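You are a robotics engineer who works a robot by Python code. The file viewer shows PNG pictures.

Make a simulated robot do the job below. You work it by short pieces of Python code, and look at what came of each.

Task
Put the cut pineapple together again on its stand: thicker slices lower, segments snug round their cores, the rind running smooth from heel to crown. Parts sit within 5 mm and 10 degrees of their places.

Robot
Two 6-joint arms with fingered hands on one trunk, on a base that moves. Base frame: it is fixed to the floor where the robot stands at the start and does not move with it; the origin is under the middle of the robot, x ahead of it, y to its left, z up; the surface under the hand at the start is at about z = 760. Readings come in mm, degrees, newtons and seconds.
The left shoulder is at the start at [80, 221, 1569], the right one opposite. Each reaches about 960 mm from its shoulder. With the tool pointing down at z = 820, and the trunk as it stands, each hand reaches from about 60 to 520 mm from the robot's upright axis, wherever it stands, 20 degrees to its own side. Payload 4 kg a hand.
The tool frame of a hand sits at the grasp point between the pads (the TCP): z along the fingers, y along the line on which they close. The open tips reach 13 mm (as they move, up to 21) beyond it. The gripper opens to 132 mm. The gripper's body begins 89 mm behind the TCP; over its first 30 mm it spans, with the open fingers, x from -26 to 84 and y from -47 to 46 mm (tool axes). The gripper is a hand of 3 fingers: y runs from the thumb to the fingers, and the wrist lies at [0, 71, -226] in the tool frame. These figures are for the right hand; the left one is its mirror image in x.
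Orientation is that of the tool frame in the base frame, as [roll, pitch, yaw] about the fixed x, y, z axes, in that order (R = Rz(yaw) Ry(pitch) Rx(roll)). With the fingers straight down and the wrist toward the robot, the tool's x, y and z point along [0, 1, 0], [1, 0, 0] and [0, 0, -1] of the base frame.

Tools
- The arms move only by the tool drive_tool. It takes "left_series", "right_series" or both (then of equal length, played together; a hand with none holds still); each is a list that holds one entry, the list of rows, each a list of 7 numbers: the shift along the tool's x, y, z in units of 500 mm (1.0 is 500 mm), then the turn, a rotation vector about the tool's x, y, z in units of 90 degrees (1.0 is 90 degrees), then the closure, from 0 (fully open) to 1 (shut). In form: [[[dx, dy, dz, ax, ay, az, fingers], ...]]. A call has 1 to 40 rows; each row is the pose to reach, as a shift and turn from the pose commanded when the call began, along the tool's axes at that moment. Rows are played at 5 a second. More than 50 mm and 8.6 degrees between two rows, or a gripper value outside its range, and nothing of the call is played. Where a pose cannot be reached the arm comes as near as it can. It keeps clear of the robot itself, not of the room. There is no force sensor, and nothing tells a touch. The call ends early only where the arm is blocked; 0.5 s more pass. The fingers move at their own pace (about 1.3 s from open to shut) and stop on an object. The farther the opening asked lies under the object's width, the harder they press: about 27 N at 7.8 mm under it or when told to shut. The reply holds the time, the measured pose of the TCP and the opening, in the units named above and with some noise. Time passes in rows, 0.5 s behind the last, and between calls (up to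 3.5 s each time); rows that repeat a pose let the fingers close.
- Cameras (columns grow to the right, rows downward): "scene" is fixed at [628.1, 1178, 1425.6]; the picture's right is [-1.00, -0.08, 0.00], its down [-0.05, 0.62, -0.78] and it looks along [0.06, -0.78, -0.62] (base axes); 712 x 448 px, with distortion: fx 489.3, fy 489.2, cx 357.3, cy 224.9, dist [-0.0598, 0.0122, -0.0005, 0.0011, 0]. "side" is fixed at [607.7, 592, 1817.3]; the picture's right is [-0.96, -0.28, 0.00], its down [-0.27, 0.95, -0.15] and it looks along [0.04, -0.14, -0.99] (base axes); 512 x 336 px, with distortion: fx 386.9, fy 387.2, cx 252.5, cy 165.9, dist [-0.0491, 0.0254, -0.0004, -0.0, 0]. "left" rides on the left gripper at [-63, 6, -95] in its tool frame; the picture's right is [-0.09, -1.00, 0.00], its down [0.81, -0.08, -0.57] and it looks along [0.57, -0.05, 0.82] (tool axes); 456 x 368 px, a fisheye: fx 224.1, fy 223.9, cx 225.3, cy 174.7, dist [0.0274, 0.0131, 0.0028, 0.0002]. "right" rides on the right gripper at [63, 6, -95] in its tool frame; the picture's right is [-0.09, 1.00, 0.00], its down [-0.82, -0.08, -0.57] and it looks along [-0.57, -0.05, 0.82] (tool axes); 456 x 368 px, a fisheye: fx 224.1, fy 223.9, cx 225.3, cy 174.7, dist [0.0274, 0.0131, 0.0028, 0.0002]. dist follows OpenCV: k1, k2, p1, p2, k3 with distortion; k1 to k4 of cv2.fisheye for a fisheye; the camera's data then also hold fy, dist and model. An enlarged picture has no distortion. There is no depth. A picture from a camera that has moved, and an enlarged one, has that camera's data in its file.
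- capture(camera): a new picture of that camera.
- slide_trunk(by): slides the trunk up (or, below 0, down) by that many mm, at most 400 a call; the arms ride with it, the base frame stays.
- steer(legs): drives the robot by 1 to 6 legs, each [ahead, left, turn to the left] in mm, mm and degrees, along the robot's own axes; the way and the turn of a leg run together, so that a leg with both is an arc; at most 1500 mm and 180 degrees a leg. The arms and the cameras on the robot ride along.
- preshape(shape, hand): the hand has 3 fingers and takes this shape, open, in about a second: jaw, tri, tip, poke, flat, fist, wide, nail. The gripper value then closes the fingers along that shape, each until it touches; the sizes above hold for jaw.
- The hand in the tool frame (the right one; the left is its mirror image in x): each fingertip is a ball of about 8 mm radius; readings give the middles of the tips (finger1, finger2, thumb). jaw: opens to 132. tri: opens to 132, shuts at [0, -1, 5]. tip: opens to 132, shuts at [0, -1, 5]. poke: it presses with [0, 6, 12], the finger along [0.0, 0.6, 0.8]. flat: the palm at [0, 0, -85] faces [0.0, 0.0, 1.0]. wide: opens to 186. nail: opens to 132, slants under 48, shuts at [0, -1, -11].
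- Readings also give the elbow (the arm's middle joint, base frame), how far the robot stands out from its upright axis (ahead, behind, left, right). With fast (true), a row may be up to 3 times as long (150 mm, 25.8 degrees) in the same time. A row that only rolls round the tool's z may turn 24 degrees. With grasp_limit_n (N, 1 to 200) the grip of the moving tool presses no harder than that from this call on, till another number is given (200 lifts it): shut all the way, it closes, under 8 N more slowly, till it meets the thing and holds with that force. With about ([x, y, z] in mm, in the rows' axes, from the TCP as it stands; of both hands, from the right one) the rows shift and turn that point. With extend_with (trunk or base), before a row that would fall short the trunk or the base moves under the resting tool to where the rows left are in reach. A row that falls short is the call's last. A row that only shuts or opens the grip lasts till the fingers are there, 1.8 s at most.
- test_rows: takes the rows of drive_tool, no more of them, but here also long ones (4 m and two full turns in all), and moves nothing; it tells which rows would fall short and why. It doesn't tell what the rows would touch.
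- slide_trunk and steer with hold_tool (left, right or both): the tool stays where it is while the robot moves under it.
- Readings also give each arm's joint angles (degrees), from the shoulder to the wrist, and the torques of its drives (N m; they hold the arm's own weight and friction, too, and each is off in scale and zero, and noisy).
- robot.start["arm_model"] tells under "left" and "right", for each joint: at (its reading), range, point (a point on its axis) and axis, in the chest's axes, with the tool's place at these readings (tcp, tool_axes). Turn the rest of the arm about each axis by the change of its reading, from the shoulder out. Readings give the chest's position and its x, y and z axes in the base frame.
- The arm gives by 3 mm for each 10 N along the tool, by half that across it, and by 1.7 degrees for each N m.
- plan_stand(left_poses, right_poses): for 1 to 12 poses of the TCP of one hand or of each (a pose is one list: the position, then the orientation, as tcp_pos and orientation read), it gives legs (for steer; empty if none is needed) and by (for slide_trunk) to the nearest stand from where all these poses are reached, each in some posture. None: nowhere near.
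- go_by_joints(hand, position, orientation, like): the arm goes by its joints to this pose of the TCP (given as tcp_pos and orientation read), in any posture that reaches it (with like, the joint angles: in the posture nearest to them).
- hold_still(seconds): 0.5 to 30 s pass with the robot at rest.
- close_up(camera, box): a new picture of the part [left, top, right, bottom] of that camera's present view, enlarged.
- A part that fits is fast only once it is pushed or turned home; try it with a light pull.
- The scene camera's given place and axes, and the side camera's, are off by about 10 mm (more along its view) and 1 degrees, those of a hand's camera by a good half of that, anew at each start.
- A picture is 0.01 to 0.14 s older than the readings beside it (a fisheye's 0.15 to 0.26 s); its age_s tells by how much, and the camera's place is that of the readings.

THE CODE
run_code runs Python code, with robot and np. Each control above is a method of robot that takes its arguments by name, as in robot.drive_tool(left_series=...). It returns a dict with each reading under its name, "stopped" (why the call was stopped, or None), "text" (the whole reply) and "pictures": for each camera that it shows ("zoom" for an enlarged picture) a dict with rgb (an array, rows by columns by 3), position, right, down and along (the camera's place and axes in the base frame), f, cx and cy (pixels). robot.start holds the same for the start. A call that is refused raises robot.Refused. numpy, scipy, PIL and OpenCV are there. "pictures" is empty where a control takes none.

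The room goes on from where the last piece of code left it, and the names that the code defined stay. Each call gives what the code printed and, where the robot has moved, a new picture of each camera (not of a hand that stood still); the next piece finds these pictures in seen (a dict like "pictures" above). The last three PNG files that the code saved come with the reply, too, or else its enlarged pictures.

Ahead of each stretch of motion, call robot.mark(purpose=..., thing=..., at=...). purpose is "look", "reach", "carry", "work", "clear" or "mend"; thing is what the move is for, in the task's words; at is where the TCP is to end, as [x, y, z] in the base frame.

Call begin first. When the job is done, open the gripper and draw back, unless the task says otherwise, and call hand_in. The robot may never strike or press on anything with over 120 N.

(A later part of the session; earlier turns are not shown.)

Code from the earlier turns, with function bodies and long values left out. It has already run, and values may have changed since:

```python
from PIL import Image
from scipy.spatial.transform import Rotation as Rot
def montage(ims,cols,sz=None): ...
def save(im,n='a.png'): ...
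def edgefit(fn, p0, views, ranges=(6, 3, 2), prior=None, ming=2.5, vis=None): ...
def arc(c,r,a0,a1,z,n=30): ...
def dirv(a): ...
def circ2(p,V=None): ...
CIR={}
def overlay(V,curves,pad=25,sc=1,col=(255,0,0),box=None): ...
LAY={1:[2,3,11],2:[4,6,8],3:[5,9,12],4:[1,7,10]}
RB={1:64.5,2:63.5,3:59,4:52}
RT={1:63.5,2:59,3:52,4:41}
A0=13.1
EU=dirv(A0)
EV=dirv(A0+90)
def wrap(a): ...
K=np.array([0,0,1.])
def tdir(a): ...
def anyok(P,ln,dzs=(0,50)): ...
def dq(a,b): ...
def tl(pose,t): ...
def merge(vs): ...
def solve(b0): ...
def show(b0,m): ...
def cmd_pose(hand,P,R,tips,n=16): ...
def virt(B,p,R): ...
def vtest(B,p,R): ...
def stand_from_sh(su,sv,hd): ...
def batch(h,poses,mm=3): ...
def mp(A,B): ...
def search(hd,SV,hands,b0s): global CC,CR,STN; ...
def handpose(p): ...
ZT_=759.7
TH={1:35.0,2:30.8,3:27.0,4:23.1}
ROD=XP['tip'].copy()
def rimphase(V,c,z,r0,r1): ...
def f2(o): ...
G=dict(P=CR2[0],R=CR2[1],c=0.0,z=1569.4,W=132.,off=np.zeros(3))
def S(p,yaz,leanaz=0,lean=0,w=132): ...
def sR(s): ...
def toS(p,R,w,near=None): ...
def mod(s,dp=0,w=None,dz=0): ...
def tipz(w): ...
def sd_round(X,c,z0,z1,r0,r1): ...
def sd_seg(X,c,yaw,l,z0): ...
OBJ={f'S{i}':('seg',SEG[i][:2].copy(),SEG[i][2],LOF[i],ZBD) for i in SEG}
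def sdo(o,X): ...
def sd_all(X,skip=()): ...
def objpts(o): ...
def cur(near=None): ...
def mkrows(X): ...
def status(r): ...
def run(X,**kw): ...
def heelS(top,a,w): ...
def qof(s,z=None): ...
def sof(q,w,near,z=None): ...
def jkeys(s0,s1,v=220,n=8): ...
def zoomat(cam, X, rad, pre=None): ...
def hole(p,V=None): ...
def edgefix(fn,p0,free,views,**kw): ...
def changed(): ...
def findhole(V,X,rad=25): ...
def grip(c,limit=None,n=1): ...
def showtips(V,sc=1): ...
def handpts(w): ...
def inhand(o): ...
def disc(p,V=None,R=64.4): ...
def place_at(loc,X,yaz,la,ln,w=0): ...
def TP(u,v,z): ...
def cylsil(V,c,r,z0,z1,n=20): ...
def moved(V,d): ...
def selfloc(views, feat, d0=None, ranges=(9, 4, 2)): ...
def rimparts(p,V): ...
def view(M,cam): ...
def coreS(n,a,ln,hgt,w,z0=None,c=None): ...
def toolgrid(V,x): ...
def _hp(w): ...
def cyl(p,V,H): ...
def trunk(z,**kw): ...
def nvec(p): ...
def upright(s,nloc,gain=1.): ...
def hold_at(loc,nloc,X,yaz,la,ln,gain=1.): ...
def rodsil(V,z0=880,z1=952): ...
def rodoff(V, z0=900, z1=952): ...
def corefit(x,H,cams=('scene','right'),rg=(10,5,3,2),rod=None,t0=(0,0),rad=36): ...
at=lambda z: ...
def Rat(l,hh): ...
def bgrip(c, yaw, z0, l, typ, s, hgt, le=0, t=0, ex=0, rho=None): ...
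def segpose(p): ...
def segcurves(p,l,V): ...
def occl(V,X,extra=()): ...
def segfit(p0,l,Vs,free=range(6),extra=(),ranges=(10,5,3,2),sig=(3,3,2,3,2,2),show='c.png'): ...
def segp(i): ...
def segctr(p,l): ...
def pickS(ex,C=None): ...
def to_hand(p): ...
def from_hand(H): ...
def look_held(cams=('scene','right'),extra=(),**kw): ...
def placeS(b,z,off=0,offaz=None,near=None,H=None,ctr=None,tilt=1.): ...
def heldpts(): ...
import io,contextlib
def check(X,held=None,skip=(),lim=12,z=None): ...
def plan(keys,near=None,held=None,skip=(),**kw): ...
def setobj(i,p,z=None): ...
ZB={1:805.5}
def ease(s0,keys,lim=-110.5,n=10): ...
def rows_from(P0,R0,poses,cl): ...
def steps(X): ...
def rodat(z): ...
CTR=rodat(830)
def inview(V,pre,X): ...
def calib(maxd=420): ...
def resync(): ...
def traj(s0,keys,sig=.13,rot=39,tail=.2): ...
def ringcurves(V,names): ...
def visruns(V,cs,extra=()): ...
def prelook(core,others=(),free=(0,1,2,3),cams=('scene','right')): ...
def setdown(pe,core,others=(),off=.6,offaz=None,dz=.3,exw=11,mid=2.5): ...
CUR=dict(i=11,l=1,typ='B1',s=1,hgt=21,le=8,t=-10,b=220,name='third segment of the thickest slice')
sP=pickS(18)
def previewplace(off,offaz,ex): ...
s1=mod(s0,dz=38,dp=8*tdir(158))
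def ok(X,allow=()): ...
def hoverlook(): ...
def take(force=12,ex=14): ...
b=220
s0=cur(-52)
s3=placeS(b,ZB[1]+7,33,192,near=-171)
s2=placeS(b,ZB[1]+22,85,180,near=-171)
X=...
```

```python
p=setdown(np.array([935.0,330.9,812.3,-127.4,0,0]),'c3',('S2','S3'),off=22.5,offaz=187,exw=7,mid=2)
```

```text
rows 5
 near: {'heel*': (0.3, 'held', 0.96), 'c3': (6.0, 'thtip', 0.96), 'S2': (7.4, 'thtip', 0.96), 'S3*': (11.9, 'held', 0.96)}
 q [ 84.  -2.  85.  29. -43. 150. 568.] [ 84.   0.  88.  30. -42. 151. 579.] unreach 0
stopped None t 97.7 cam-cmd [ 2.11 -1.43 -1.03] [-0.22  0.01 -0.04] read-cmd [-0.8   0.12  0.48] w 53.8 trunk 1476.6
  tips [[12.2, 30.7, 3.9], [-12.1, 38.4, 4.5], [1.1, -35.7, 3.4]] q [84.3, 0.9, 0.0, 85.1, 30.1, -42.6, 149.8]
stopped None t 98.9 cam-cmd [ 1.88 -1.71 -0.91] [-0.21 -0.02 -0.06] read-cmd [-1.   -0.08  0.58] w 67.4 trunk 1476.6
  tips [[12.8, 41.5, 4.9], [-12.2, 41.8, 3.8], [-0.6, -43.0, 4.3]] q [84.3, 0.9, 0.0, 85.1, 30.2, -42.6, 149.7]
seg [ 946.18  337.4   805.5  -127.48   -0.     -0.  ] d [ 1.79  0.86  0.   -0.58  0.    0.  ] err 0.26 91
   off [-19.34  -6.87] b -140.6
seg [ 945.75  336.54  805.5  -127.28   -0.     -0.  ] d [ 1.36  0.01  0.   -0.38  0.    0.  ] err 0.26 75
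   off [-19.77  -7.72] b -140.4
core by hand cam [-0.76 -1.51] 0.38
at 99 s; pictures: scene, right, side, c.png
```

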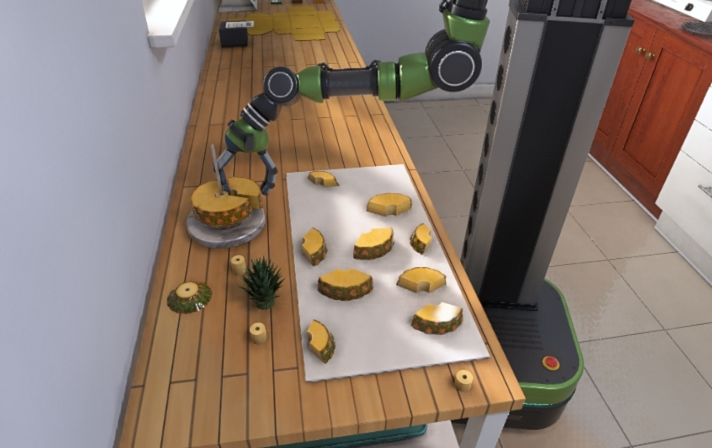

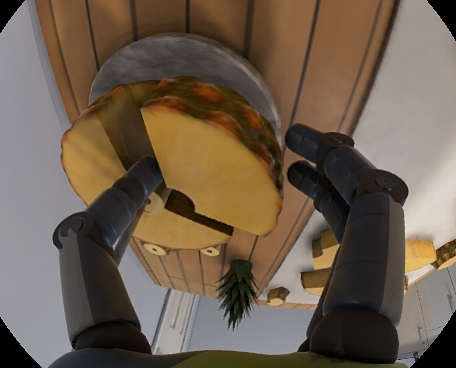

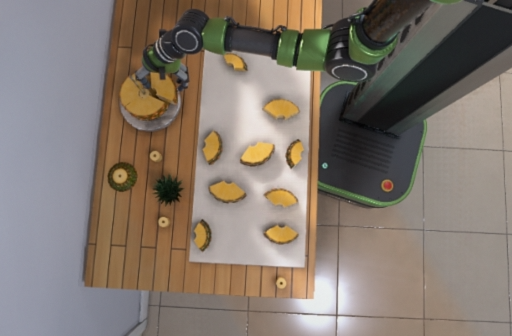

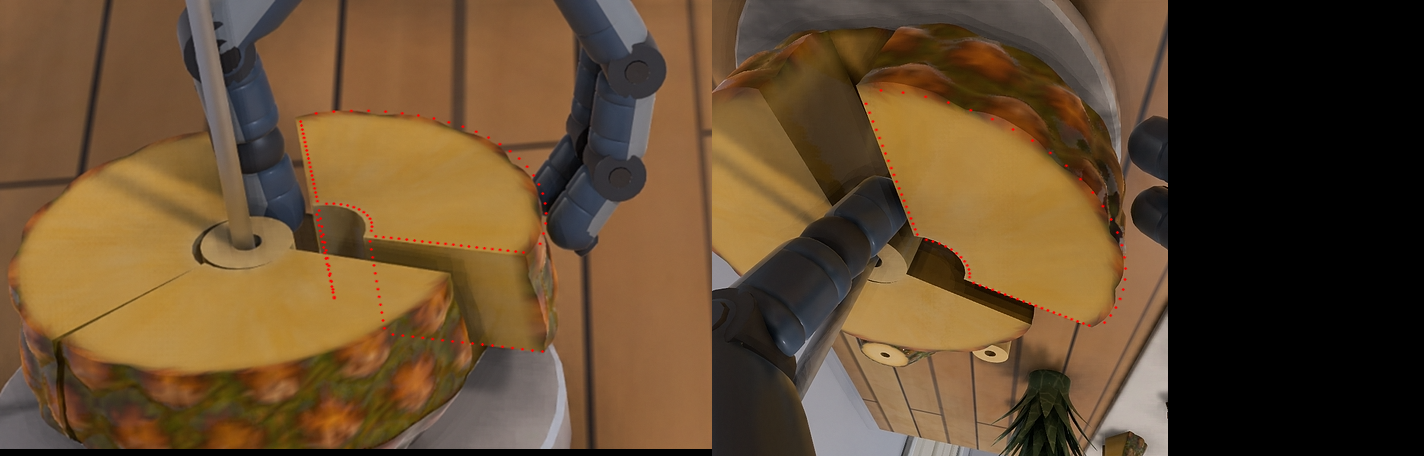

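```python
def fingerS(F,yaz,le,t,w):
    s_=CUR['s'];a=yaz+90*s_;L=le*np.array([np.cos(np.radians(a)),np.sin(np.radians(a))])-t*np.array([np.cos(np.radians(yaz)),np.sin(np.radians(yaz))])
    s=np.r_[F,yaz,L,w];s[:3]-=sR(s)@np.array([-12*s_,w/2+8,4.8]);return s
def pushplan(p,hf,t,over=1.0,rise=12,le=None,tgt=None,dyaw=0):
    i,l=CUR['i'],CUR['l'];setobj(i,p);s0=cur();w=s0[6];le=CUR['le'] if le is None else le
    tgt=CTR[:2] if tgt is None else tgt
    D=np.r_[tgt-p[:2],0];d=np.linalg.norm(D);m=D/d;com={1:37.7,2:35.8,3:32.6,4:27.9}[l]*dirv(p[3])
    Rr=Rat(l,hf)+8*np.hypot(1,(RB[l]-RT[l])/TH[l]);lat=com-m*(com@m);F=np.r_[p[:2],ZB[l]+hf]+lat-m*np.sqrt(Rr**2-lat@lat)
    ya=s0[3]+dyaw;k2=fingerS(F-2.5*m,ya,le,t,w);k3=fingerS(F+(d+over)*m,ya,le,t,w)
    k1=mod(s0,dz=rise);k1[4:6]=s0[4:6]+.25*(k2[4:6]-s0[4:6]);th=np.array([0,-w/2-8.5,4]);k1[:3]+=(sR(s0)-sR(k1))@th
    G['m']=m;print('push',round(d,1),'thumb over top',[round((k[:3]+sR(k)@th)[2]-ZB[l]-TH[l],1) for k in (s0,k1,k2)])
    Xa=plan([(k1,45),(k2,45)],near=s0[3],tail=0);n1=dict(G['nearplan'])
    X=plan([(k1,45),(k2,45),(k3,28)],near=s0[3],skip=(f'S{i}',));G['nearplan'].update({k:v for k,v in n1.items() if k==f'S{i}'});return X
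def ringlook(l,core,cams=('scene','right'),show=True):
    Vs=[zoomat(c,np.r_[CTR[:2],ZB[l]+TH[l]-8],78 if c!='right' else 70) for c in cams];names=[f'S{i}' for i in LAY[l] if OBJ[f'S{i}'][4]>790];out={}
    for n in names:
        with contextlib.redirect_stdout(io.StringIO()): p=segfit(segp(int(n[1:])),l,Vs,free=[0,1,3],extra=tuple(m for m in names if m!=n)+(core,),show=None,ranges=(6,3,2))
        out[n]=p;d=p[:2]-CTR[:2];print(n,'off',d,'radial',round(d@dirv(p[3])[:2],1),'b',round((p[3]-A0)%360,1))
    if show: save(montage([overlay(v,visruns(v,sum([segcurves(p,l,v)[:3] for p in out.values()],[])),box=(0,0,999,999)) for v in Vs],2),'c.png')
    return out
X=pushplan(np.array([946.0,336.9,ZB[1],-127.4,0,0]),19,-22)
if ok(X):
    robot.mark(purpose='work',thing='third segment, pushed snug to its core',at=X[-1,:3].tolist())
    r=run(X);setobj(11,np.r_[CTR[:2],ZB[1],-127.4,0,0]);out=ringlook(1,'c3')
```

```text
push 20.9 thumb over top [np.float64(-5.8), np.float64(6.2), np.float64(14.5)]
rows 5
 near: {'S2': (3.2, 'thtip', 0.04), 'S11': (0.5, 'f2tip', 0.31), 'c3': (3.8, 'thtip', 0.15)}
 q [ 84.  -5.  85.  30. -42. 132. 567.] [ 87.   0.  89.  48. -33. 150. 579.] unreach 0
rows 10
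 near: {'S2': (3.2, 'thtip', 0.02), 'c3': (3.8, 'thtip', 0.08), 'heel': (11.8, 'f2tip', 0.98)}
 q [ 84.  -5.  85.  30. -42. 133. 567.] [ 87.   0.  88.  47. -32. 150. 581.] unreach 0
NOT RUN {'S11': (0.5, 'f2tip', 0.31)}
at 99 s; pictures: none, as the robot has not moved
```

```python
if ok(X,allow=('S11',)):
    robot.mark(purpose='work',thing='third segment, pushed snug to its core',at=X[-1,:3].tolist())
    r=run(X);setobj(11,np.r_[CTR[:2],ZB[1],-127.4,0,0]);out=ringlook(1,'c3')
```

```text
stopped None t 101.8 cam-cmd [ 0.9  -2.11 -1.2 ] [0.02 0.22 0.03] read-cmd [-0.19  0.58  0.43] w 67.3 trunk 1476.6
  tips [[12.8, 41.5, 4.9], [-12.2, 41.8, 3.8], [-0.6, -43.0, 4.3]] q [86.6, -1.1, 0.0, 84.6, 47.4, -33.1, 133.5]
S2 off [0.34 0.18] radial 0.3 b 340.9
S3 off [ 0.5  -1.52] radial -1.6 b 99.7
S11 off [-0.08 -0.38] radial 0.4 b 219.0
at 102 s; pictures: scene, right, side, c.png
```

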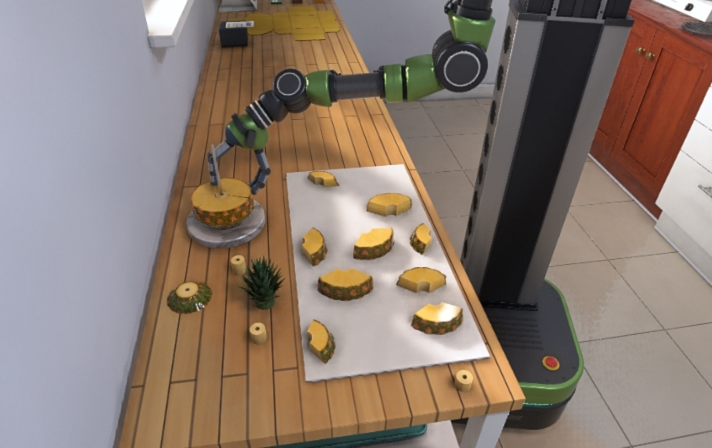

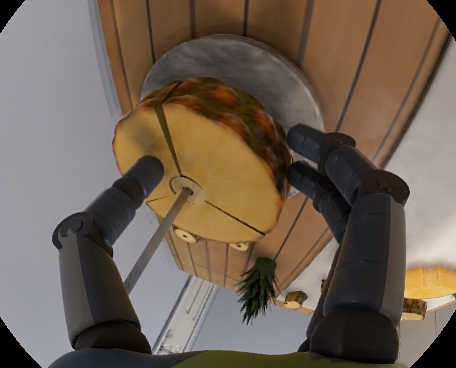

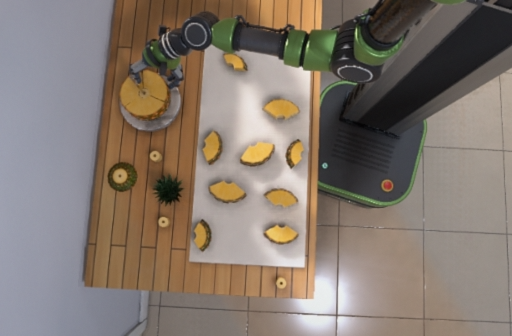

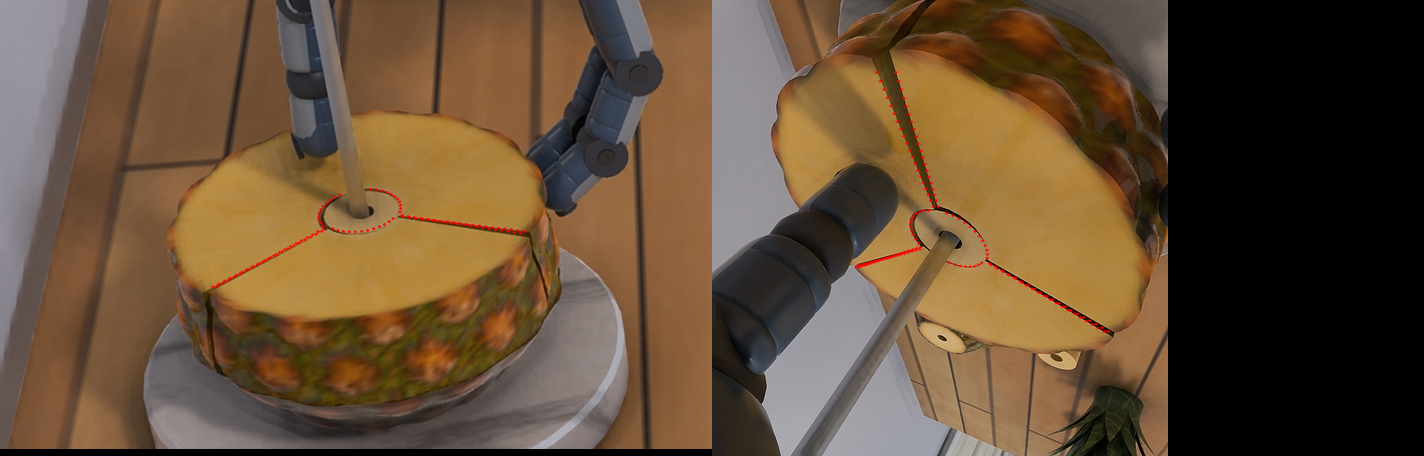

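```python
for n,p in out.items(): setobj(int(n[1:]),np.r_[CTR[:2]+.5*(p[:2]-CTR[:2]),p[2:]],ZB[1])
OBJ['crown']=('rnd',np.array([831.4,568]),ZT_,850,44,44);OBJ['crown2']=('rnd',np.array([831.4,568]),850,880,44,22)
def coreS2(c,z,ya,ln,w,side=-1):
    s=S(np.r_[c[:2],z],ya,ya+90*side,ln,w);s[:3]-=sR(s)@np.array([0,.3,4.4]);return s
for ya in (-100,-120,-140,-160):
    print(ya);check(np.array([coreS2(CIR['c1'],ZT_+21+d,ya,20,44) for d in (0,20,40)]),skip=('c1',),lim=20);check(np.array([coreS2(CTR,ZB[2]+21+d,ya,20,22) for d in (0,50,130)]),skip=('c1',))
```

```text
-100
 near: {'crown': (-2.1, 'thlink', 0.33), 'crown2': (-3.6, 'thlink', 0.33), 'table': (8.4, 'f2tip', 0.0)}
 q [ 58.   7.  67.  35. -53.  90. 610.] [ 58.   9.  77.  38. -47.  96. 639.] unreach 0
 near: {'S11': (8.4, 'f2tip', 0.0), 'c3': (10.4, 'f2tip', 0.0), 'rod': (8.5, 'thtip', 0.33)}
 q [ 80.   9.  82.  38. -88.  81. 514.] [ 80.  10. 101.  40. -72.  95. 593.] unreach 0
-120
 near: {'crown': (8.1, 'thlink', 0.0), 'crown2': (4.3, 'palm', 0.0), 'table': (8.4, 'f2tip', 0.0)}
 q [ 53.   7.  68.  17. -42. 122. 609.] [ 53.   9.  77.  19. -35. 126. 638.] unreach 0
 near: {'S11': (8.4, 'f2tip', 0.0), 'c3': (10.3, 'f2tip', 0.0), 'rod': (8.4, 'thtip', 0.0)}
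 q [ 75.   6.  85.  26. -77. 104. 501.] [ 75.   8. 104.  30. -58. 114. 582.] unreach 0
-140
 near: {'crown': (16.5, 'palm', 0.0), 'crown2': (0.5, 'box', 0.0), 'table': (8.4, 'f2tip', 0.0)}
 q [ 49.   9.  64. -11. -40. 163. 618.] [ 49.  11.  74.  -9. -33. 166. 647.] unreach 0
 near: {'S3': (11.5, 'f2tip', 0.0), 'S11': (8.4, 'f2tip', 0.0), 'c3': (10.2, 'f2tip', 0.0), 'rod': (8.4, 'thtip', 0.33)}
 q [ 70.   6.  85.  10. -69. 133. 501.] [ 70.   8. 104.  12. -48. 137. 582.] unreach 0
-160
 near: {'crown': (11.2, 'f2link', 0.0), 'crown2': (-1.3, 'box', 0.0), 'table': (8.4, 'f2tip', 0.0)}
 q [  45.   14.   58.  -35.  -47. -164.  637.] [  45.   16.   68.  -30.  -40. -158.  665.] unreach 0
 near: {'S3': (8.8, 'f2tip', 0.0), 'S11': (8.4, 'f2tip', 0.0), 'c3': (10.2, 'f2tip', 0.0), 'rod': (8.3, 'thtip', 0.33)}
 q [ 66.   9.  82. -11. -69. 162. 515.] [ 66.  11. 101.  -8. -47. 166. 593.] unreach 0
at 102 s; pictures: none, as the robot has not moved
```

```python
s0=cur(-171);YA=-122;sC=coreS2(CIR['c1'],ZT_+21,YA,19,42)
s1=mod(s0,dp=-20*G['m']+12*K);s2=mod(s1,dp=-75*EU+15*K,w=50);s2[3]+=15
X=plan([(s1,70),(s2,160),(mod(sC,dz=62,dp=-25*EV-10*EU),170),(mod(sC,dz=36),100)],near=-171)
robot.mark(purpose='reach',thing='core of the second slice',at=sC[:3].tolist())
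if ok(X):
    r=run(X);v=zoomat('right',CIR['c1'][:3],25);pc=edgefix(circ2,CIR['c1'],[0,1],[v],ranges=(12,5,2));print('core seen',pc[0][:2]-CIR['c1'][:2],pc[1])
    if np.abs(pc[0][:2]-CIR['c1'][:2]).max()<3 and pc[1]<.6:
        sC=coreS2(CIR['c1'],ZT_+21,YA,19,38);X=plan([(mod(sC,dz=12,w=42),100),(sC,50)],near=YA,tail=0)
        if ok(X):
            r=run(X);r=grip(1.0,9,n=2);G['hold']=22
            o,Vs=corefit(CIR['c1'][:3],30.6)
```

```text
rows 15
 near: {'S2': (5.5, 'thtip', 0.0), 'S11': (-0.9, 'f2tip', 0.0), 'heel': (11.8, 'f2tip', 0.0)}
 q [ 53. -14.  76.  15. -46. 115. 515.] [ 91.   8. 101.  54. -32. 134. 613.] unreach 0
stopped None t 105.1 cam-cmd [ 2.57 -0.64 -0.42] [-0.31  0.08 -0.19] read-cmd [ 1.92  0.33 -0.66] w 42.9 trunk 1476.5
  tips [[11.9, 29.8, 4.5], [-11.9, 28.4, 5.5], [0.3, -30.4, 3.9]] q [53.8, 8.0, 0.0, 75.6, 15.9, -42.3, 128.4]
core seen [-0.99  1.21] 0.55
rows 5
 near: {'c1': (6.3, 'thtip', 0.88), 'crown2': (5.6, 'palm', 0.96), 'crown': (10.6, 'thlink', 0.92), 'table': (8.6, 'f2tip', 0.96)}
 q [ 53.   8.  67.  15. -42. 126. 613.] [ 53.   9.  76.  18. -35. 129. 639.] unreach 0
stopped None t 106.6 cam-cmd [ 2.26 -0.26 -1.11] [-0.25  0.06 -0.1 ] read-cmd [ 1.02 -0.07 -0.36] w 39.7 trunk 1476.5
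  tips [[12.0, 26.3, 5.8], [-11.5, 27.4, 4.8], [0.0, -28.2, 3.3]] q [53.8, 9.7, 0.0, 67.2, 18.3, -35.9, 125.3]
stopped None t 108.5 cam-cmd [ 1.75 -0.46 -1.2 ] [-0.25  0.07 -0.1 ] read-cmd [ 0.02 -0.47 -0.36] w 19.7 trunk 1476.5
  tips [[11.9, 15.8, 5.5], [-11.5, 15.9, 6.0], [0.5, -17.3, 3.1]] q [53.8, 9.7, 0.0, 67.3, 18.3, -35.9, 125.3]
core [898.27 489.94 790.85  -1.97  -1.84] 0.5 vs [899.04 490.22 790.17] bottom-rod [-66.03 146.42   0.  ] 760.2807188440257
at 108 s; pictures: scene, right, side, c.png
```

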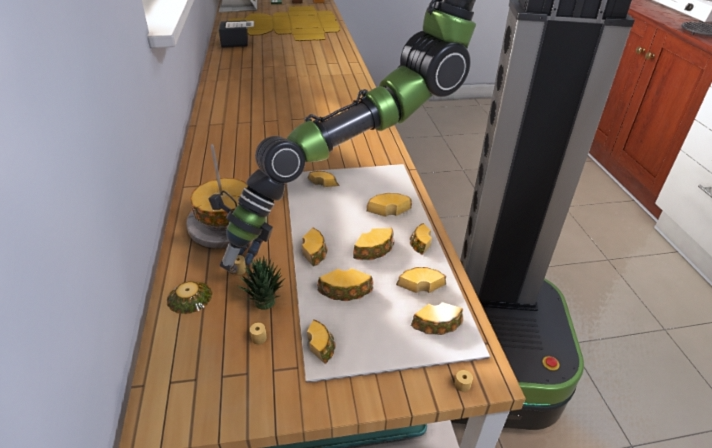

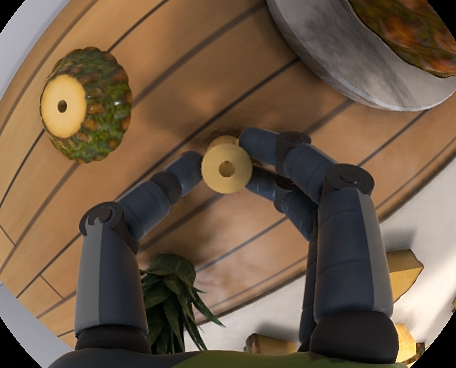

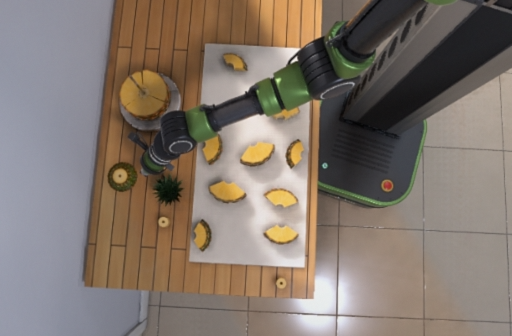

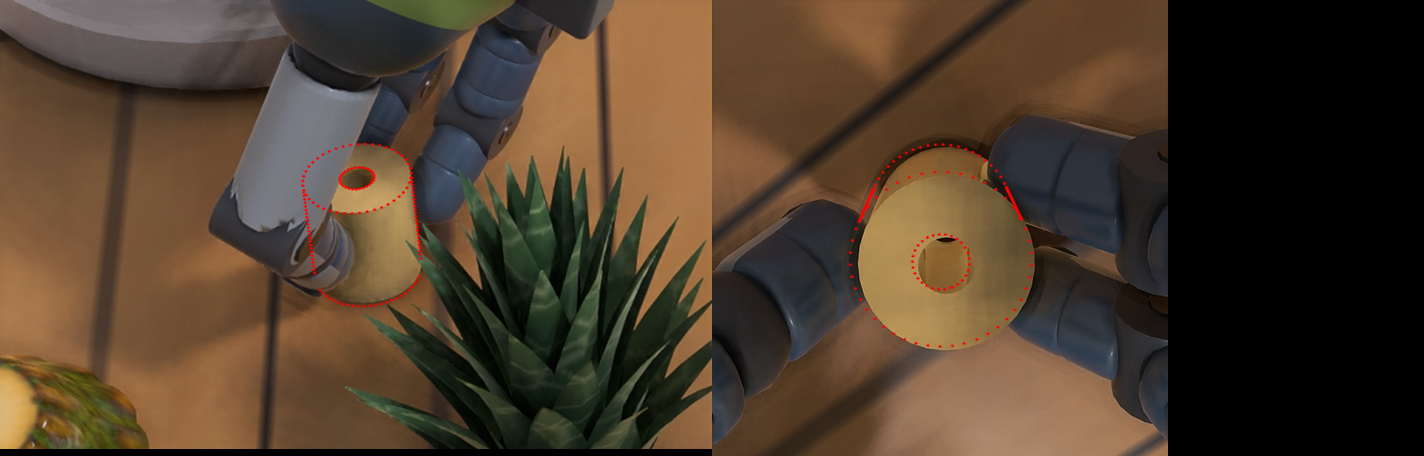

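```python
def core_in_hand(c,H):
    v=zoomat('right',c,22);pc=edgefix(circ2,np.r_[c,12.8,4.1],[0,1,3],[v],ranges=(12,5,2));print('top by hand cam',pc)
    return G['R'].T@(pc[0][:3]-H*K-G['P']),G['R'].T@K
HC=30.6;loc,nloc=core_in_hand(CIR['c1'][:3],HC)
HELD=inhand(OBJ['c1']);s0=cur(YA)
s1=hold_at(loc,nloc,rodat(ROD[2]+8),YA,YA-90,19)
X=plan([(mod(s0,dz=50),130),(mod(s0,dz=170,dp=-45*EV+10*EU),200),(mod(s1,dz=10,dp=25*EV),180),(s1,80)],near=YA,held=HELD,skip=('c1',))
robot.mark(purpose='carry',thing='core of the second slice',at=[965,344,866])
if ok(X):
    r=run(X);o,Vs=corefit(G['P']+G['R']@(loc+HC*nloc),HC,cams=('scene','side','right'),rg=(6,4,3,2))
    for v in Vs[:2]: print(rodoff(v,925,953))
```

```text
top by hand cam (array([897.29, 489.53, 790.17,  12.94,   4.1 ]), np.float64(0.78), 86)
rows 13
 near: {'crown': (10.8, 'thlink', 0.0), 'crown2': (5.6, 'palm', 0.0), 'table': (8.8, 'f2tip', 0.0), 'table*': (0.1, 'held', 0.0), 'rod*': (8.6, 'held', 0.91)}
 q [ 53.   6.  67.  15. -76. 117. 502.] [ 75.   9. 104.  25. -36. 130. 639.] unreach 0
stopped None t 111.3 cam-cmd [ 3.94 -1.83 -1.05] [-0.19 -0.02 -0.08] read-cmd [1.34 0.26 0.02] w 18.0 trunk 1476.5
  tips [[11.9, 15.8, 5.5], [-11.5, 15.9, 6.0], [0.2, -17.0, 2.7]] q [75.6, 9.6, 0.0, 102.8, 25.4, -76.7, 116.5]
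core [965.68 343.82 999.6   -0.14  -3.52] 0.67 vs [965.87 343.8  999.69] bottom-rod [-0.12  1.9   0.  ] 969.0577373584189
(np.float64(0.006021644157107665), array([ 0.93,  0.37, -0.  ]))
(np.float64(-0.03073524581418612), array([ 0.57,  0.82, -0.  ]))
at 111 s; pictures: scene, right, side, c.png
```

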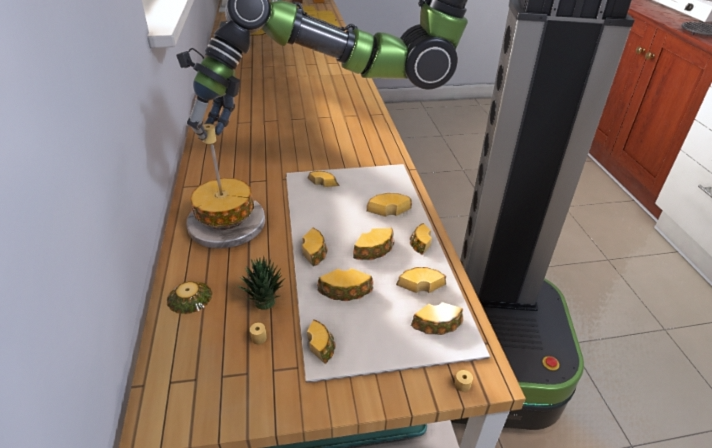

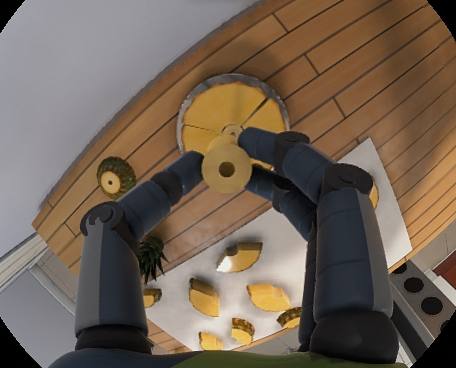

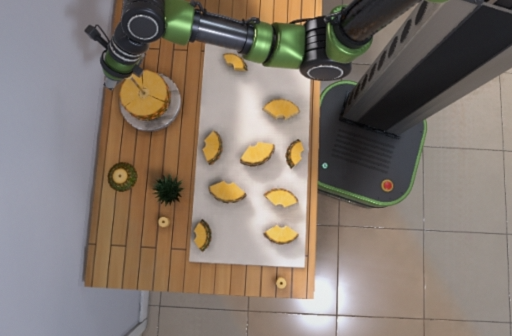

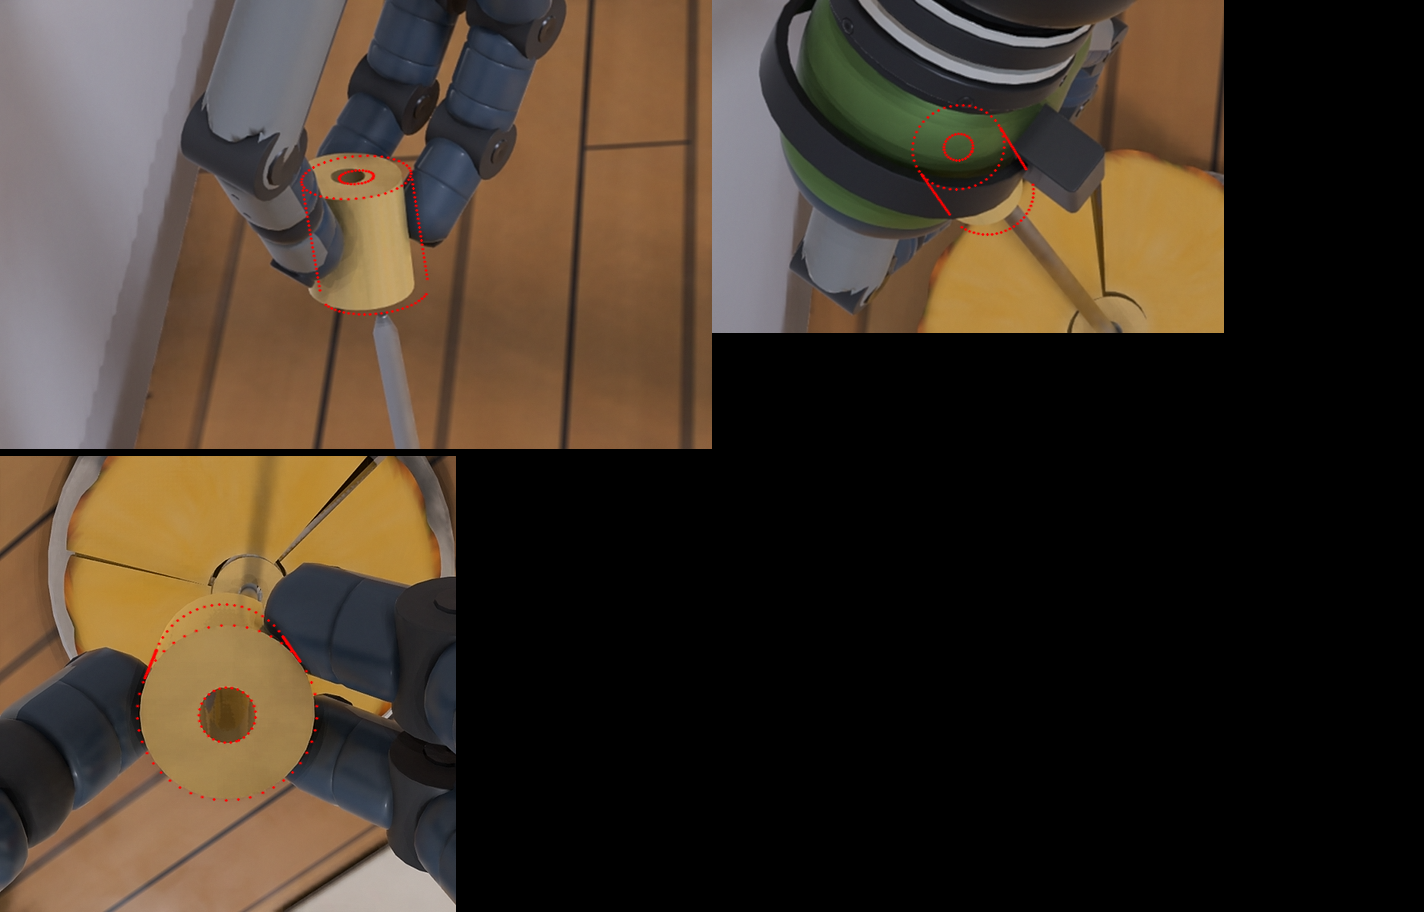

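```python
def locate(names=None,maxd=330):
    # hand camera placed on parts whose places are known; returns correction
    pre=robot.capture(camera='right')['pictures']['right'];V0=view(pre,'right');views=[];nm=[]
    for n,o in OBJ.items():
        if names and n not in names: continue
        if o[0]=='seg' and n!='S1' and o[4]<770: p=segp(int(n[1:]));X=segctr(p,o[3]);cs=segcurves(p,o[3],V0)[:3];rad=58
        elif n in('c1','c2','c3','c4','cap') and o[2]<765 and n!=G.get('heldname'): X=CIR[n][:3];cs=circ2(CIR[n]) if n!='cap' else hole(CIR[n]);rad=22
        elif n=='stand': X=np.r_[CTR[:2],779.];cs=[arc(np.array([964.64,344.99]),85.16,0,357,778.95,120)];rad=100
        else: continue
        if not inview(V0,pre,X) or np.linalg.norm(X-V0['p'])>maxd: continue
        if n=='stand': continue
        cs=visruns(V0,cs,[m for m in OBJ if m!=n and m not in('stand','rod',G.get('heldname'))])
        if sum(len(c) for c in cs)<20: continue
        v=zoomat('right',X,rad,pre);v['cs']=cs;views.append(v);nm.append(n)
    def fn(d,V):
        Rd=Rot.from_rotvec(d[3:],degrees=True).as_matrix();return [(c-V['p']-d[:3])@Rd+V['p'] for c in V['cs']]
    d,e,n=edgefit(fn,np.zeros(6),views,ranges=(10,4,2),prior=lambda q:q/np.array([2,2,2,.25,.25,.25]),ming=1.5)
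    print('locate',nm,d,round(e,2),n);return d
def corefit2(p0,H,Vs,rg=(12,6,3,2)):
    idx={}
    for V in Vs:
        out=[]
        for k_,c in enumerate(cyl(p0,V,H)):
            i_=np.where(~occl(V,c))[0];out+=[(k_,r_) for r_ in np.split(i_,np.where(np.diff(i_)>1)[0]+1) if len(r_)>=3]
        idx[id(V)]=out
    def fn(p,V): cs=cyl(p,V,H);return [cs[k_][r_] for k_,r_ in idx[id(V)]]
    Vs=[V for V in Vs if idx[id(V)]];o=edgefit(fn,p0,Vs,ranges=rg,ming=1.5);b=o[0][:3]-H*nvec(o[0]);print('core',o[0],round(o[1],2),'bottom-rod',(b-rodat(b[2]))[:2],round(b[2],1))
    save(montage([overlay(v,fn(o[0],v),box=(0,0,999,999)) for v in Vs],3),'c.png');return o[0]
G['heldname']='c1';d=locate(maxd=450)
x=G['P']+G['R']@(loc+HC*nloc)+d[:3]
o=corefit2(np.r_[x,-3,0],HC,[Vs[0],moved(Vs[2],d)])
```

```text
locate ['S5', 'cap'] [ 1.07  2.15 -0.08 -0.01  0.06 -0.12] 0.21 88
core [ 967.    345.89 1000.86   -3.72   -2.36] 0.37 bottom-rod [3.11 3.35] 970.3
at 111 s; pictures: none, as the robot has not moved
```

View /workdir/runs/start0/c.png

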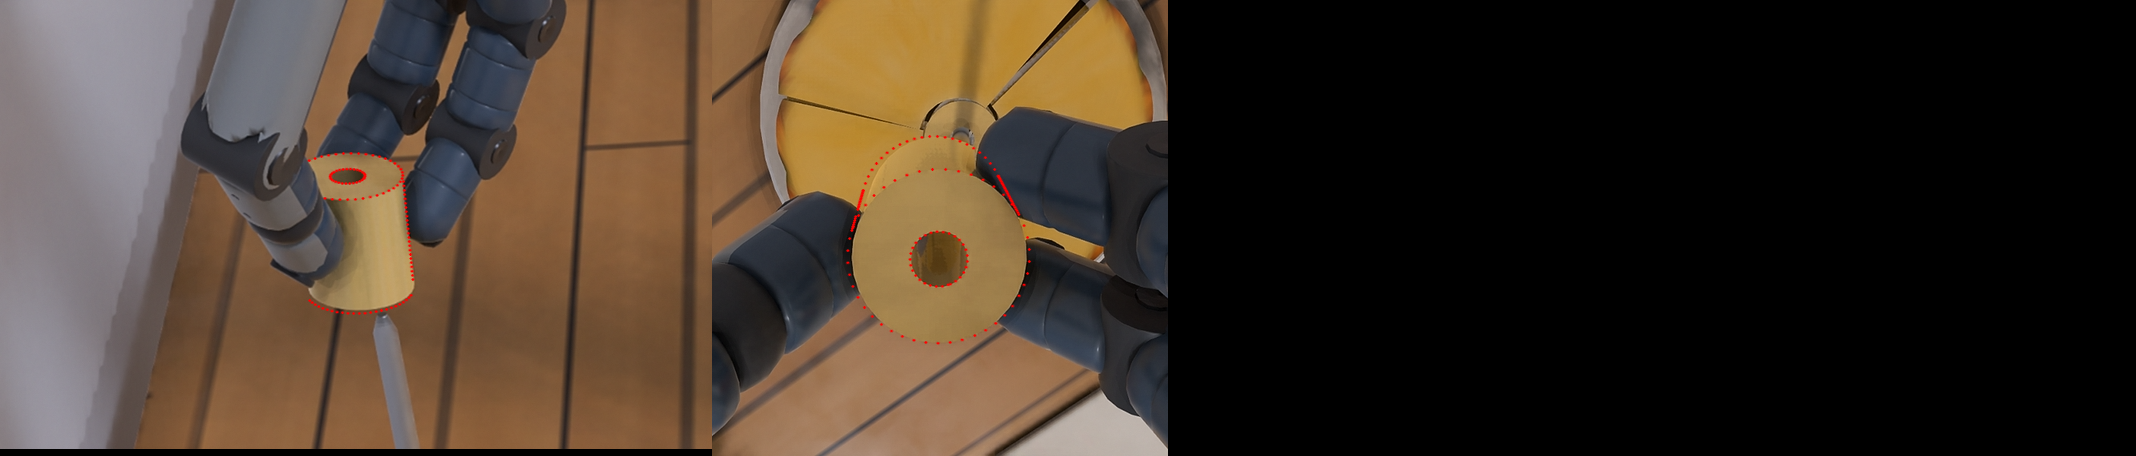

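```python
vh=moved(zoomat('right',np.r_[CTR[:2],840.5],22),d);vd=zoomat('side',o[:3]-25*K,20);vs=zoomat('scene',o[:3]-25*K,25)
ims=[overlay(vh,circ2(np.r_[CTR[:2],840.5,13,3]),box=(0,0,999,999))]+[overlay(v,cyl(o,v,HC)+rodsil(v,925,953),box=(0,0,999,999)) for v in (vd,vs)]
save(montage(ims,3),'b.png');Image.open('b.png').save('d.png')
```

```text
at 111 s; pictures: none, as the robot has not moved
```

View /workdir/runs/start0/d.png

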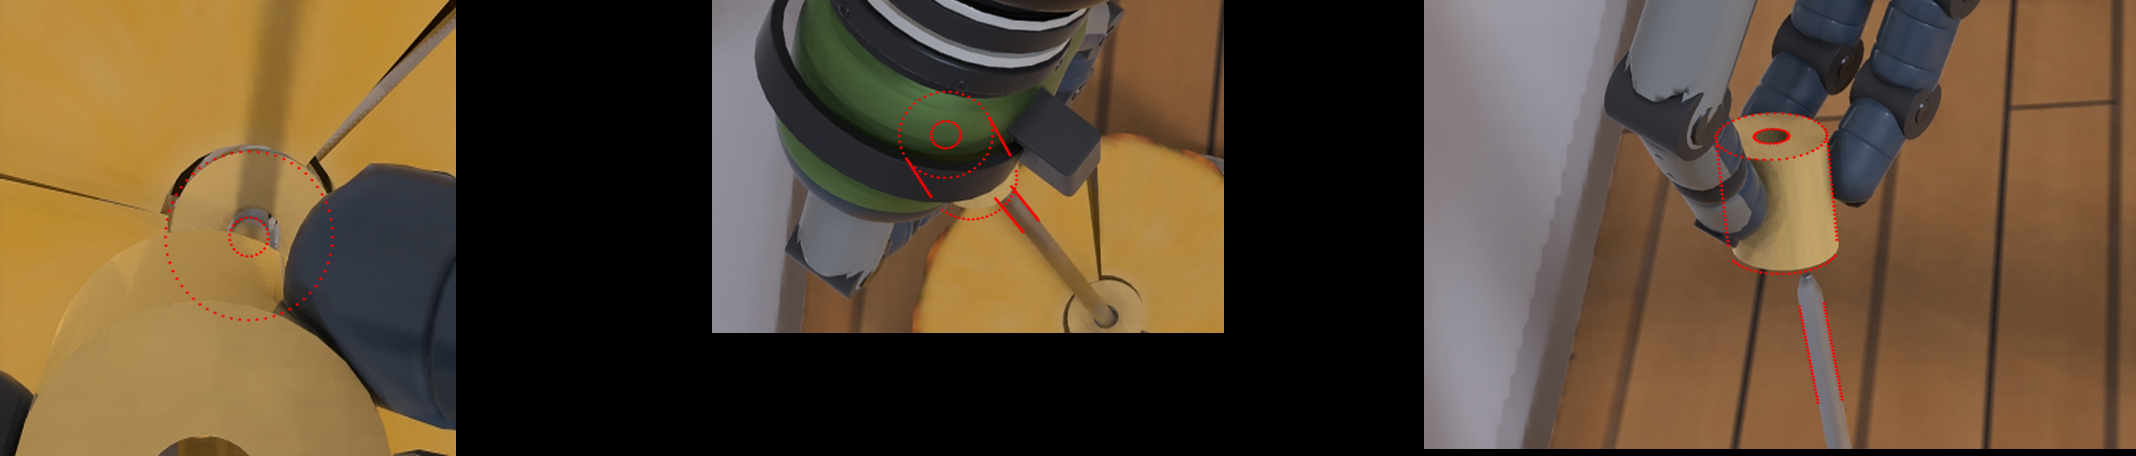

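```python
def botfit(b0,n,vs,vd,rng_=(-10,45),rg=(14,6,3,2),R=13):
    def fn(p,V):
        d=p-V['p'];d=d-n*(d@n);d/=np.linalg.norm(d);nn=np.cross(n,d)
        if V['cam']=='scene':
            an=np.linspace(-1.45,1.45,40)[:,None];return [p+R*(-d*np.cos(an)+nn*np.sin(an))]+[np.linspace(p+.5*n,p+5*n,8)+s*R*nn for s in(1,-1)]
        an=np.radians(np.linspace(*rng_,24))[:,None];return [p+R*(-d*np.cos(an)+nn*np.sin(an))]
    o=edgefit(fn,b0,[v for v in (vs,vd) if v],ranges=rg,ming=1.5);print('bottom',o,'-rod',(o[0]-rodat(o[0][2]))[:2])
    save(montage([overlay(v,fn(o[0],v),pad=40,sc=3) for v in (vs,vd) if v],2),'e.png');return o[0]
b0=o[:3]-HC*nvec(o)+[.5,-2.5,0]
for rr in ((-25,25),(-30,35)): bb=botfit(b0,nvec([0,0,0,-3.5,0]),vs,vd,rr)
```

```text
bottom (array([969.47, 343.91, 969.98]), np.float64(0.2595023746625834), 78) -rod [3.59 0.11]
bottom (array([969.46, 343.79, 969.93]), np.float64(0.259497429877943), 78) -rod [ 3.59 -0.  ]
at 111 s; pictures: e.png
```

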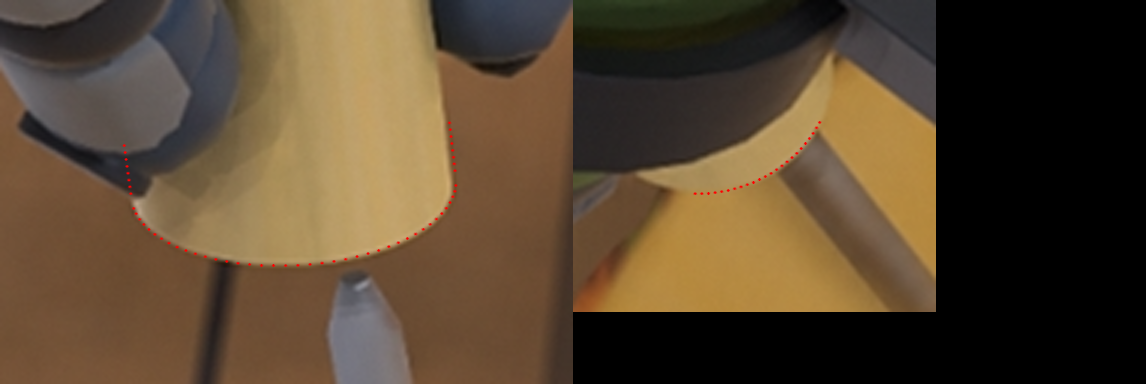

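```python
bot=np.array([969.46,343.85,970.0]);top=np.array([967.0,345.2,1000.5])
lb=G['R'].T@(bot-G['P']);lt=G['R'].T@(top-G['P'])
def at(z,f,ln):   # z of the bottom; f: which point of the axis is put on the rod
    l_=lb+f*(lt-lb);s=S(rodat(z+f*HC),YA,YA-90,ln,0);s[:3]-=sR(s)@l_;return s
X=plan([(at(965,0,17.5),22),(at(955,.1,17.5),25),(at(932,.5,18),35),(at(900,.55,20),60),(at(855,.55,20.5),75),(at(ZB[2]+1.0,.55,20.5),35)],near=YA,skip=('c1',),tail=0)
if ok(X):
    r=run(X);Vs=[zoomat(c,np.r_[CTR[:2],860],40) for c in('scene','right')]
    save(montage([overlay(v,cyl(np.r_[CTR[:2],ZB[3],0,0],v,HC),box=(0,0,999,999)) for v in Vs],2),'c.png')
```

```text
rows 17
 near: {'rod': (7.9, 'thtip', 0.43), 'S11': (8.6, 'f2tip', 0.99), 'c3': (10.6, 'f2tip', 0.99)}
 q [ 75.   6.  85.  25. -77. 106. 505.] [ 75.   9. 103.  29. -56. 117. 580.] unreach 0
stopped None t 115.0 cam-cmd [ 2.66 -1.93 -0.84] [ 0.04  0.1  -0.16] read-cmd [ 0.44  1.32 -1.39] w 18.1 trunk 1476.5
  tips [[11.9, 15.8, 5.5], [-11.7, 14.2, 5.5], [-0.4, -18.6, 3.5]] q [75.2, 6.5, 0.0, 84.8, 29.3, -56.6, 105.7]
at 115 s; pictures: scene, right, side, c.png
```

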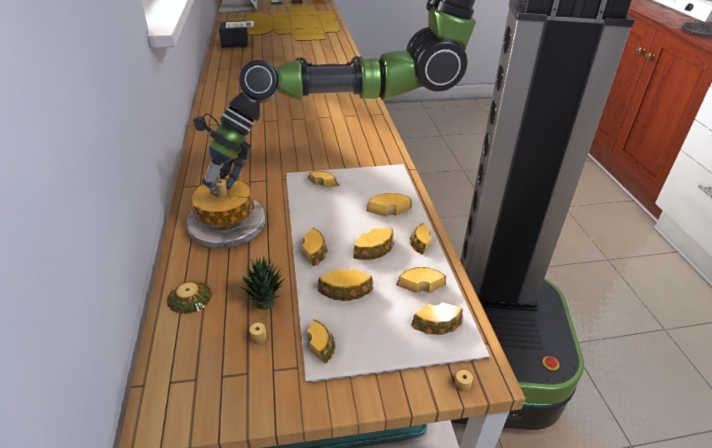

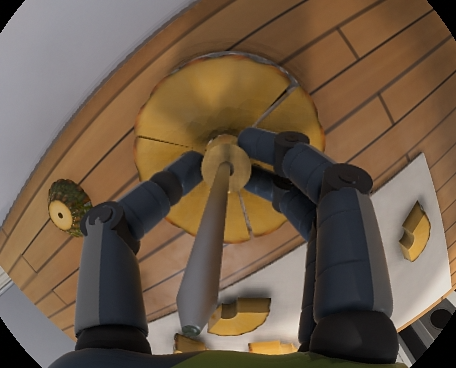

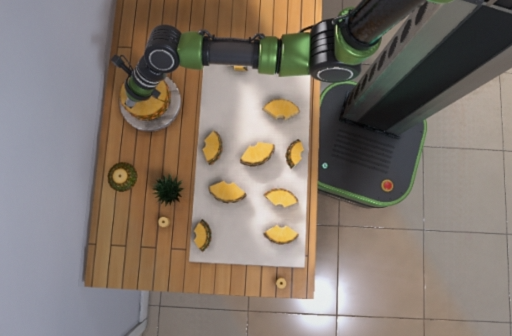

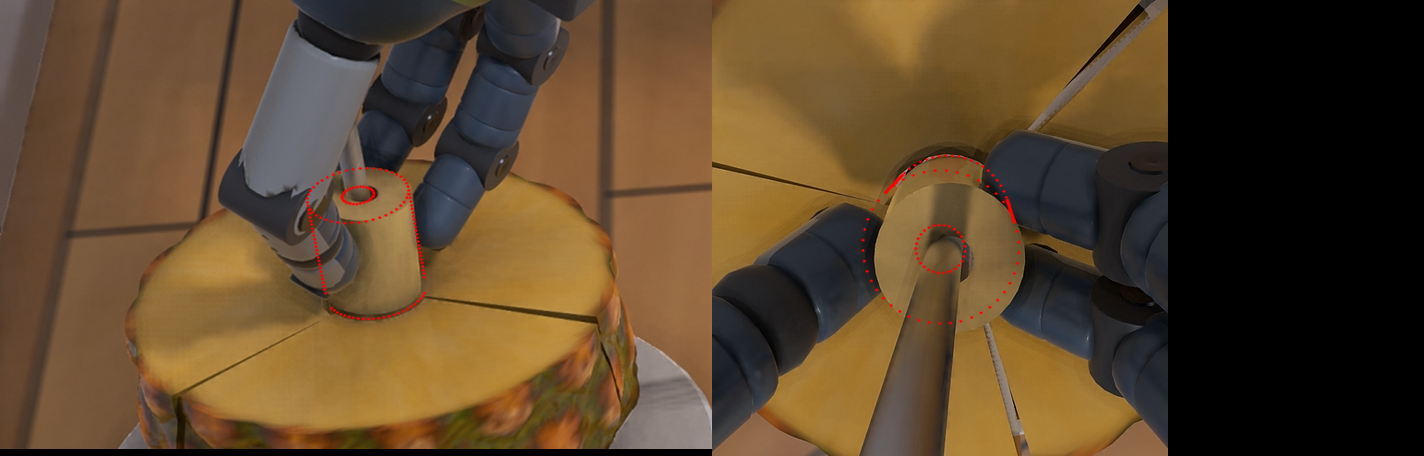

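```python
OBJ['c1']=('rnd',CTR[:2].copy(),ZB[2],ZB[3],13,13);G['heldname']=None
robot.mark(purpose='clear',thing='core of the second slice',at=(G['P']-50*G['R'][:,2]).tolist())
r=grip(1-40/186);G['hold']=0
CUR=dict(i=8,l=2,typ='B2',s=-1,hgt=16,le=4,t=0,b=340,name='first segment of the second slice')
sP=pickS(18);s0=cur(YA);sP[3]=s0[3]+wrap(sP[3]-s0[3])
s1=mod(s0,dp=32*tdir(148)+26*K,w=50);s2=mod(s1,dp=70*tdir(170)+5*K,w=65);s2[3]+=10
X=plan(ease(s0,[(s1,90),(s2,170),(mod(sP,dz=62,dp=-30*EV),200),(mod(sP,dz=34),110)]),near=YA);check(np.array([mod(sP,dz=d) for d in np.linspace(34,0,5)]))
if ok(X):
    robot.mark(purpose='reach',thing=CUR['name'],at=sP[:3].tolist())
    r=run(X);p=hoverlook()
    if not G['moved']: take()
```

```text
stopped None t 116.2 cam-cmd [ 2.5  -2.11 -0.74] [ 0.05  0.08 -0.18] read-cmd [ 0.24  1.22 -1.19] w 40.4 trunk 1476.5
  tips [[12.1, 28.0, 4.2], [-11.9, 26.7, 4.9], [0.1, -28.8, 4.5]] q [75.2, 6.4, 0.0, 84.8, 29.3, -56.6, 105.7]
rows 17
 near: {'S11': (8.7, 'f2tip', 0.0), 'c1': (7.0, 'thtip', 0.0), 'rod': (10.9, 'cam', 0.0)}
 q [ 44.  -7.  81.  26. -92.  94. 498.] [ 75.   6. 105.  40. -56. 110. 597.] unreach 0
 near: {'S8': (7.7, 'thtip', 0.8), 'table': (6.8, 'f1tip', 0.8)}
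 q [ 44.   5.  73.  40. -87.  90. 597.] [ 44.   7.  81.  40. -82.  94. 622.] unreach 0
stopped None t 119.7 cam-cmd [ 1.31  0.8  -0.11] [-0.16  0.01  0.02] read-cmd [0.49 1.3  0.11] w 69.7 trunk 1476.5
  tips [[11.8, 43.1, 5.1], [-11.7, 43.0, 4.6], [-0.3, -45.3, 4.0]] q [44.9, 5.6, 0.0, 80.7, 40.3, -87.4, 93.6]
seg [687.97 495.41 765.7   97.25   0.     0.  ] d [0.09 0.38 0.   0.16 0.   0.  ] err 0.1 54
seg [688.24 498.01 765.7   97.04   0.     0.  ] d [ 0.36  2.98  0.   -0.05  0.    0.  ] err 0.22 75
rows 6
 near: {'S8': (5.9, 'thtip', 0.77), 'table': (6.8, 'f1tip', 0.97)}
 q [ 44.   5.  73.  40. -87.  90. 597.] [ 44.   7.  81.  40. -82.  94. 622.] unreach 0
stopped None t 120.9 cam-cmd [ 3.21 -0.01  0.25] [-0.08  0.03  0.05] read-cmd [ 0.49 -0.1   0.91] w 68.3 trunk 1476.5
  tips [[12.2, 42.1, 5.0], [-12.4, 41.9, 5.0], [0.2, -43.9, 4.1]] q [45.0, 6.8, 0.0, 73.3, 40.7, -82.8, 89.5]
seg [689.09 497.64 765.7   97.01   0.     0.  ] d [ 1.21  2.61  0.   -0.08  0.    0.  ] err 0.28 68
stopped None t 122.6 cam-cmd [ 2.92 -0.14 -0.14] [-0.11  0.02  0.04] read-cmd [ 0.29 -0.2   0.61] w 45.8 trunk 1476.4
  tips [[12.3, 30.6, 4.7], [-12.1, 31.2, 5.1], [-0.3, -31.8, 4.1]] q [45.0, 6.8, 0.0, 73.3, 40.6, -82.8, 89.5]
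expected width 53.697337989777196
seg [686.74 495.66 765.7   97.49   0.     0.  ] d [-2.35 -1.98  0.    0.48  0.    0.  ] err 0.28 67
at 123 s; pictures: scene, right, side, c.png
```

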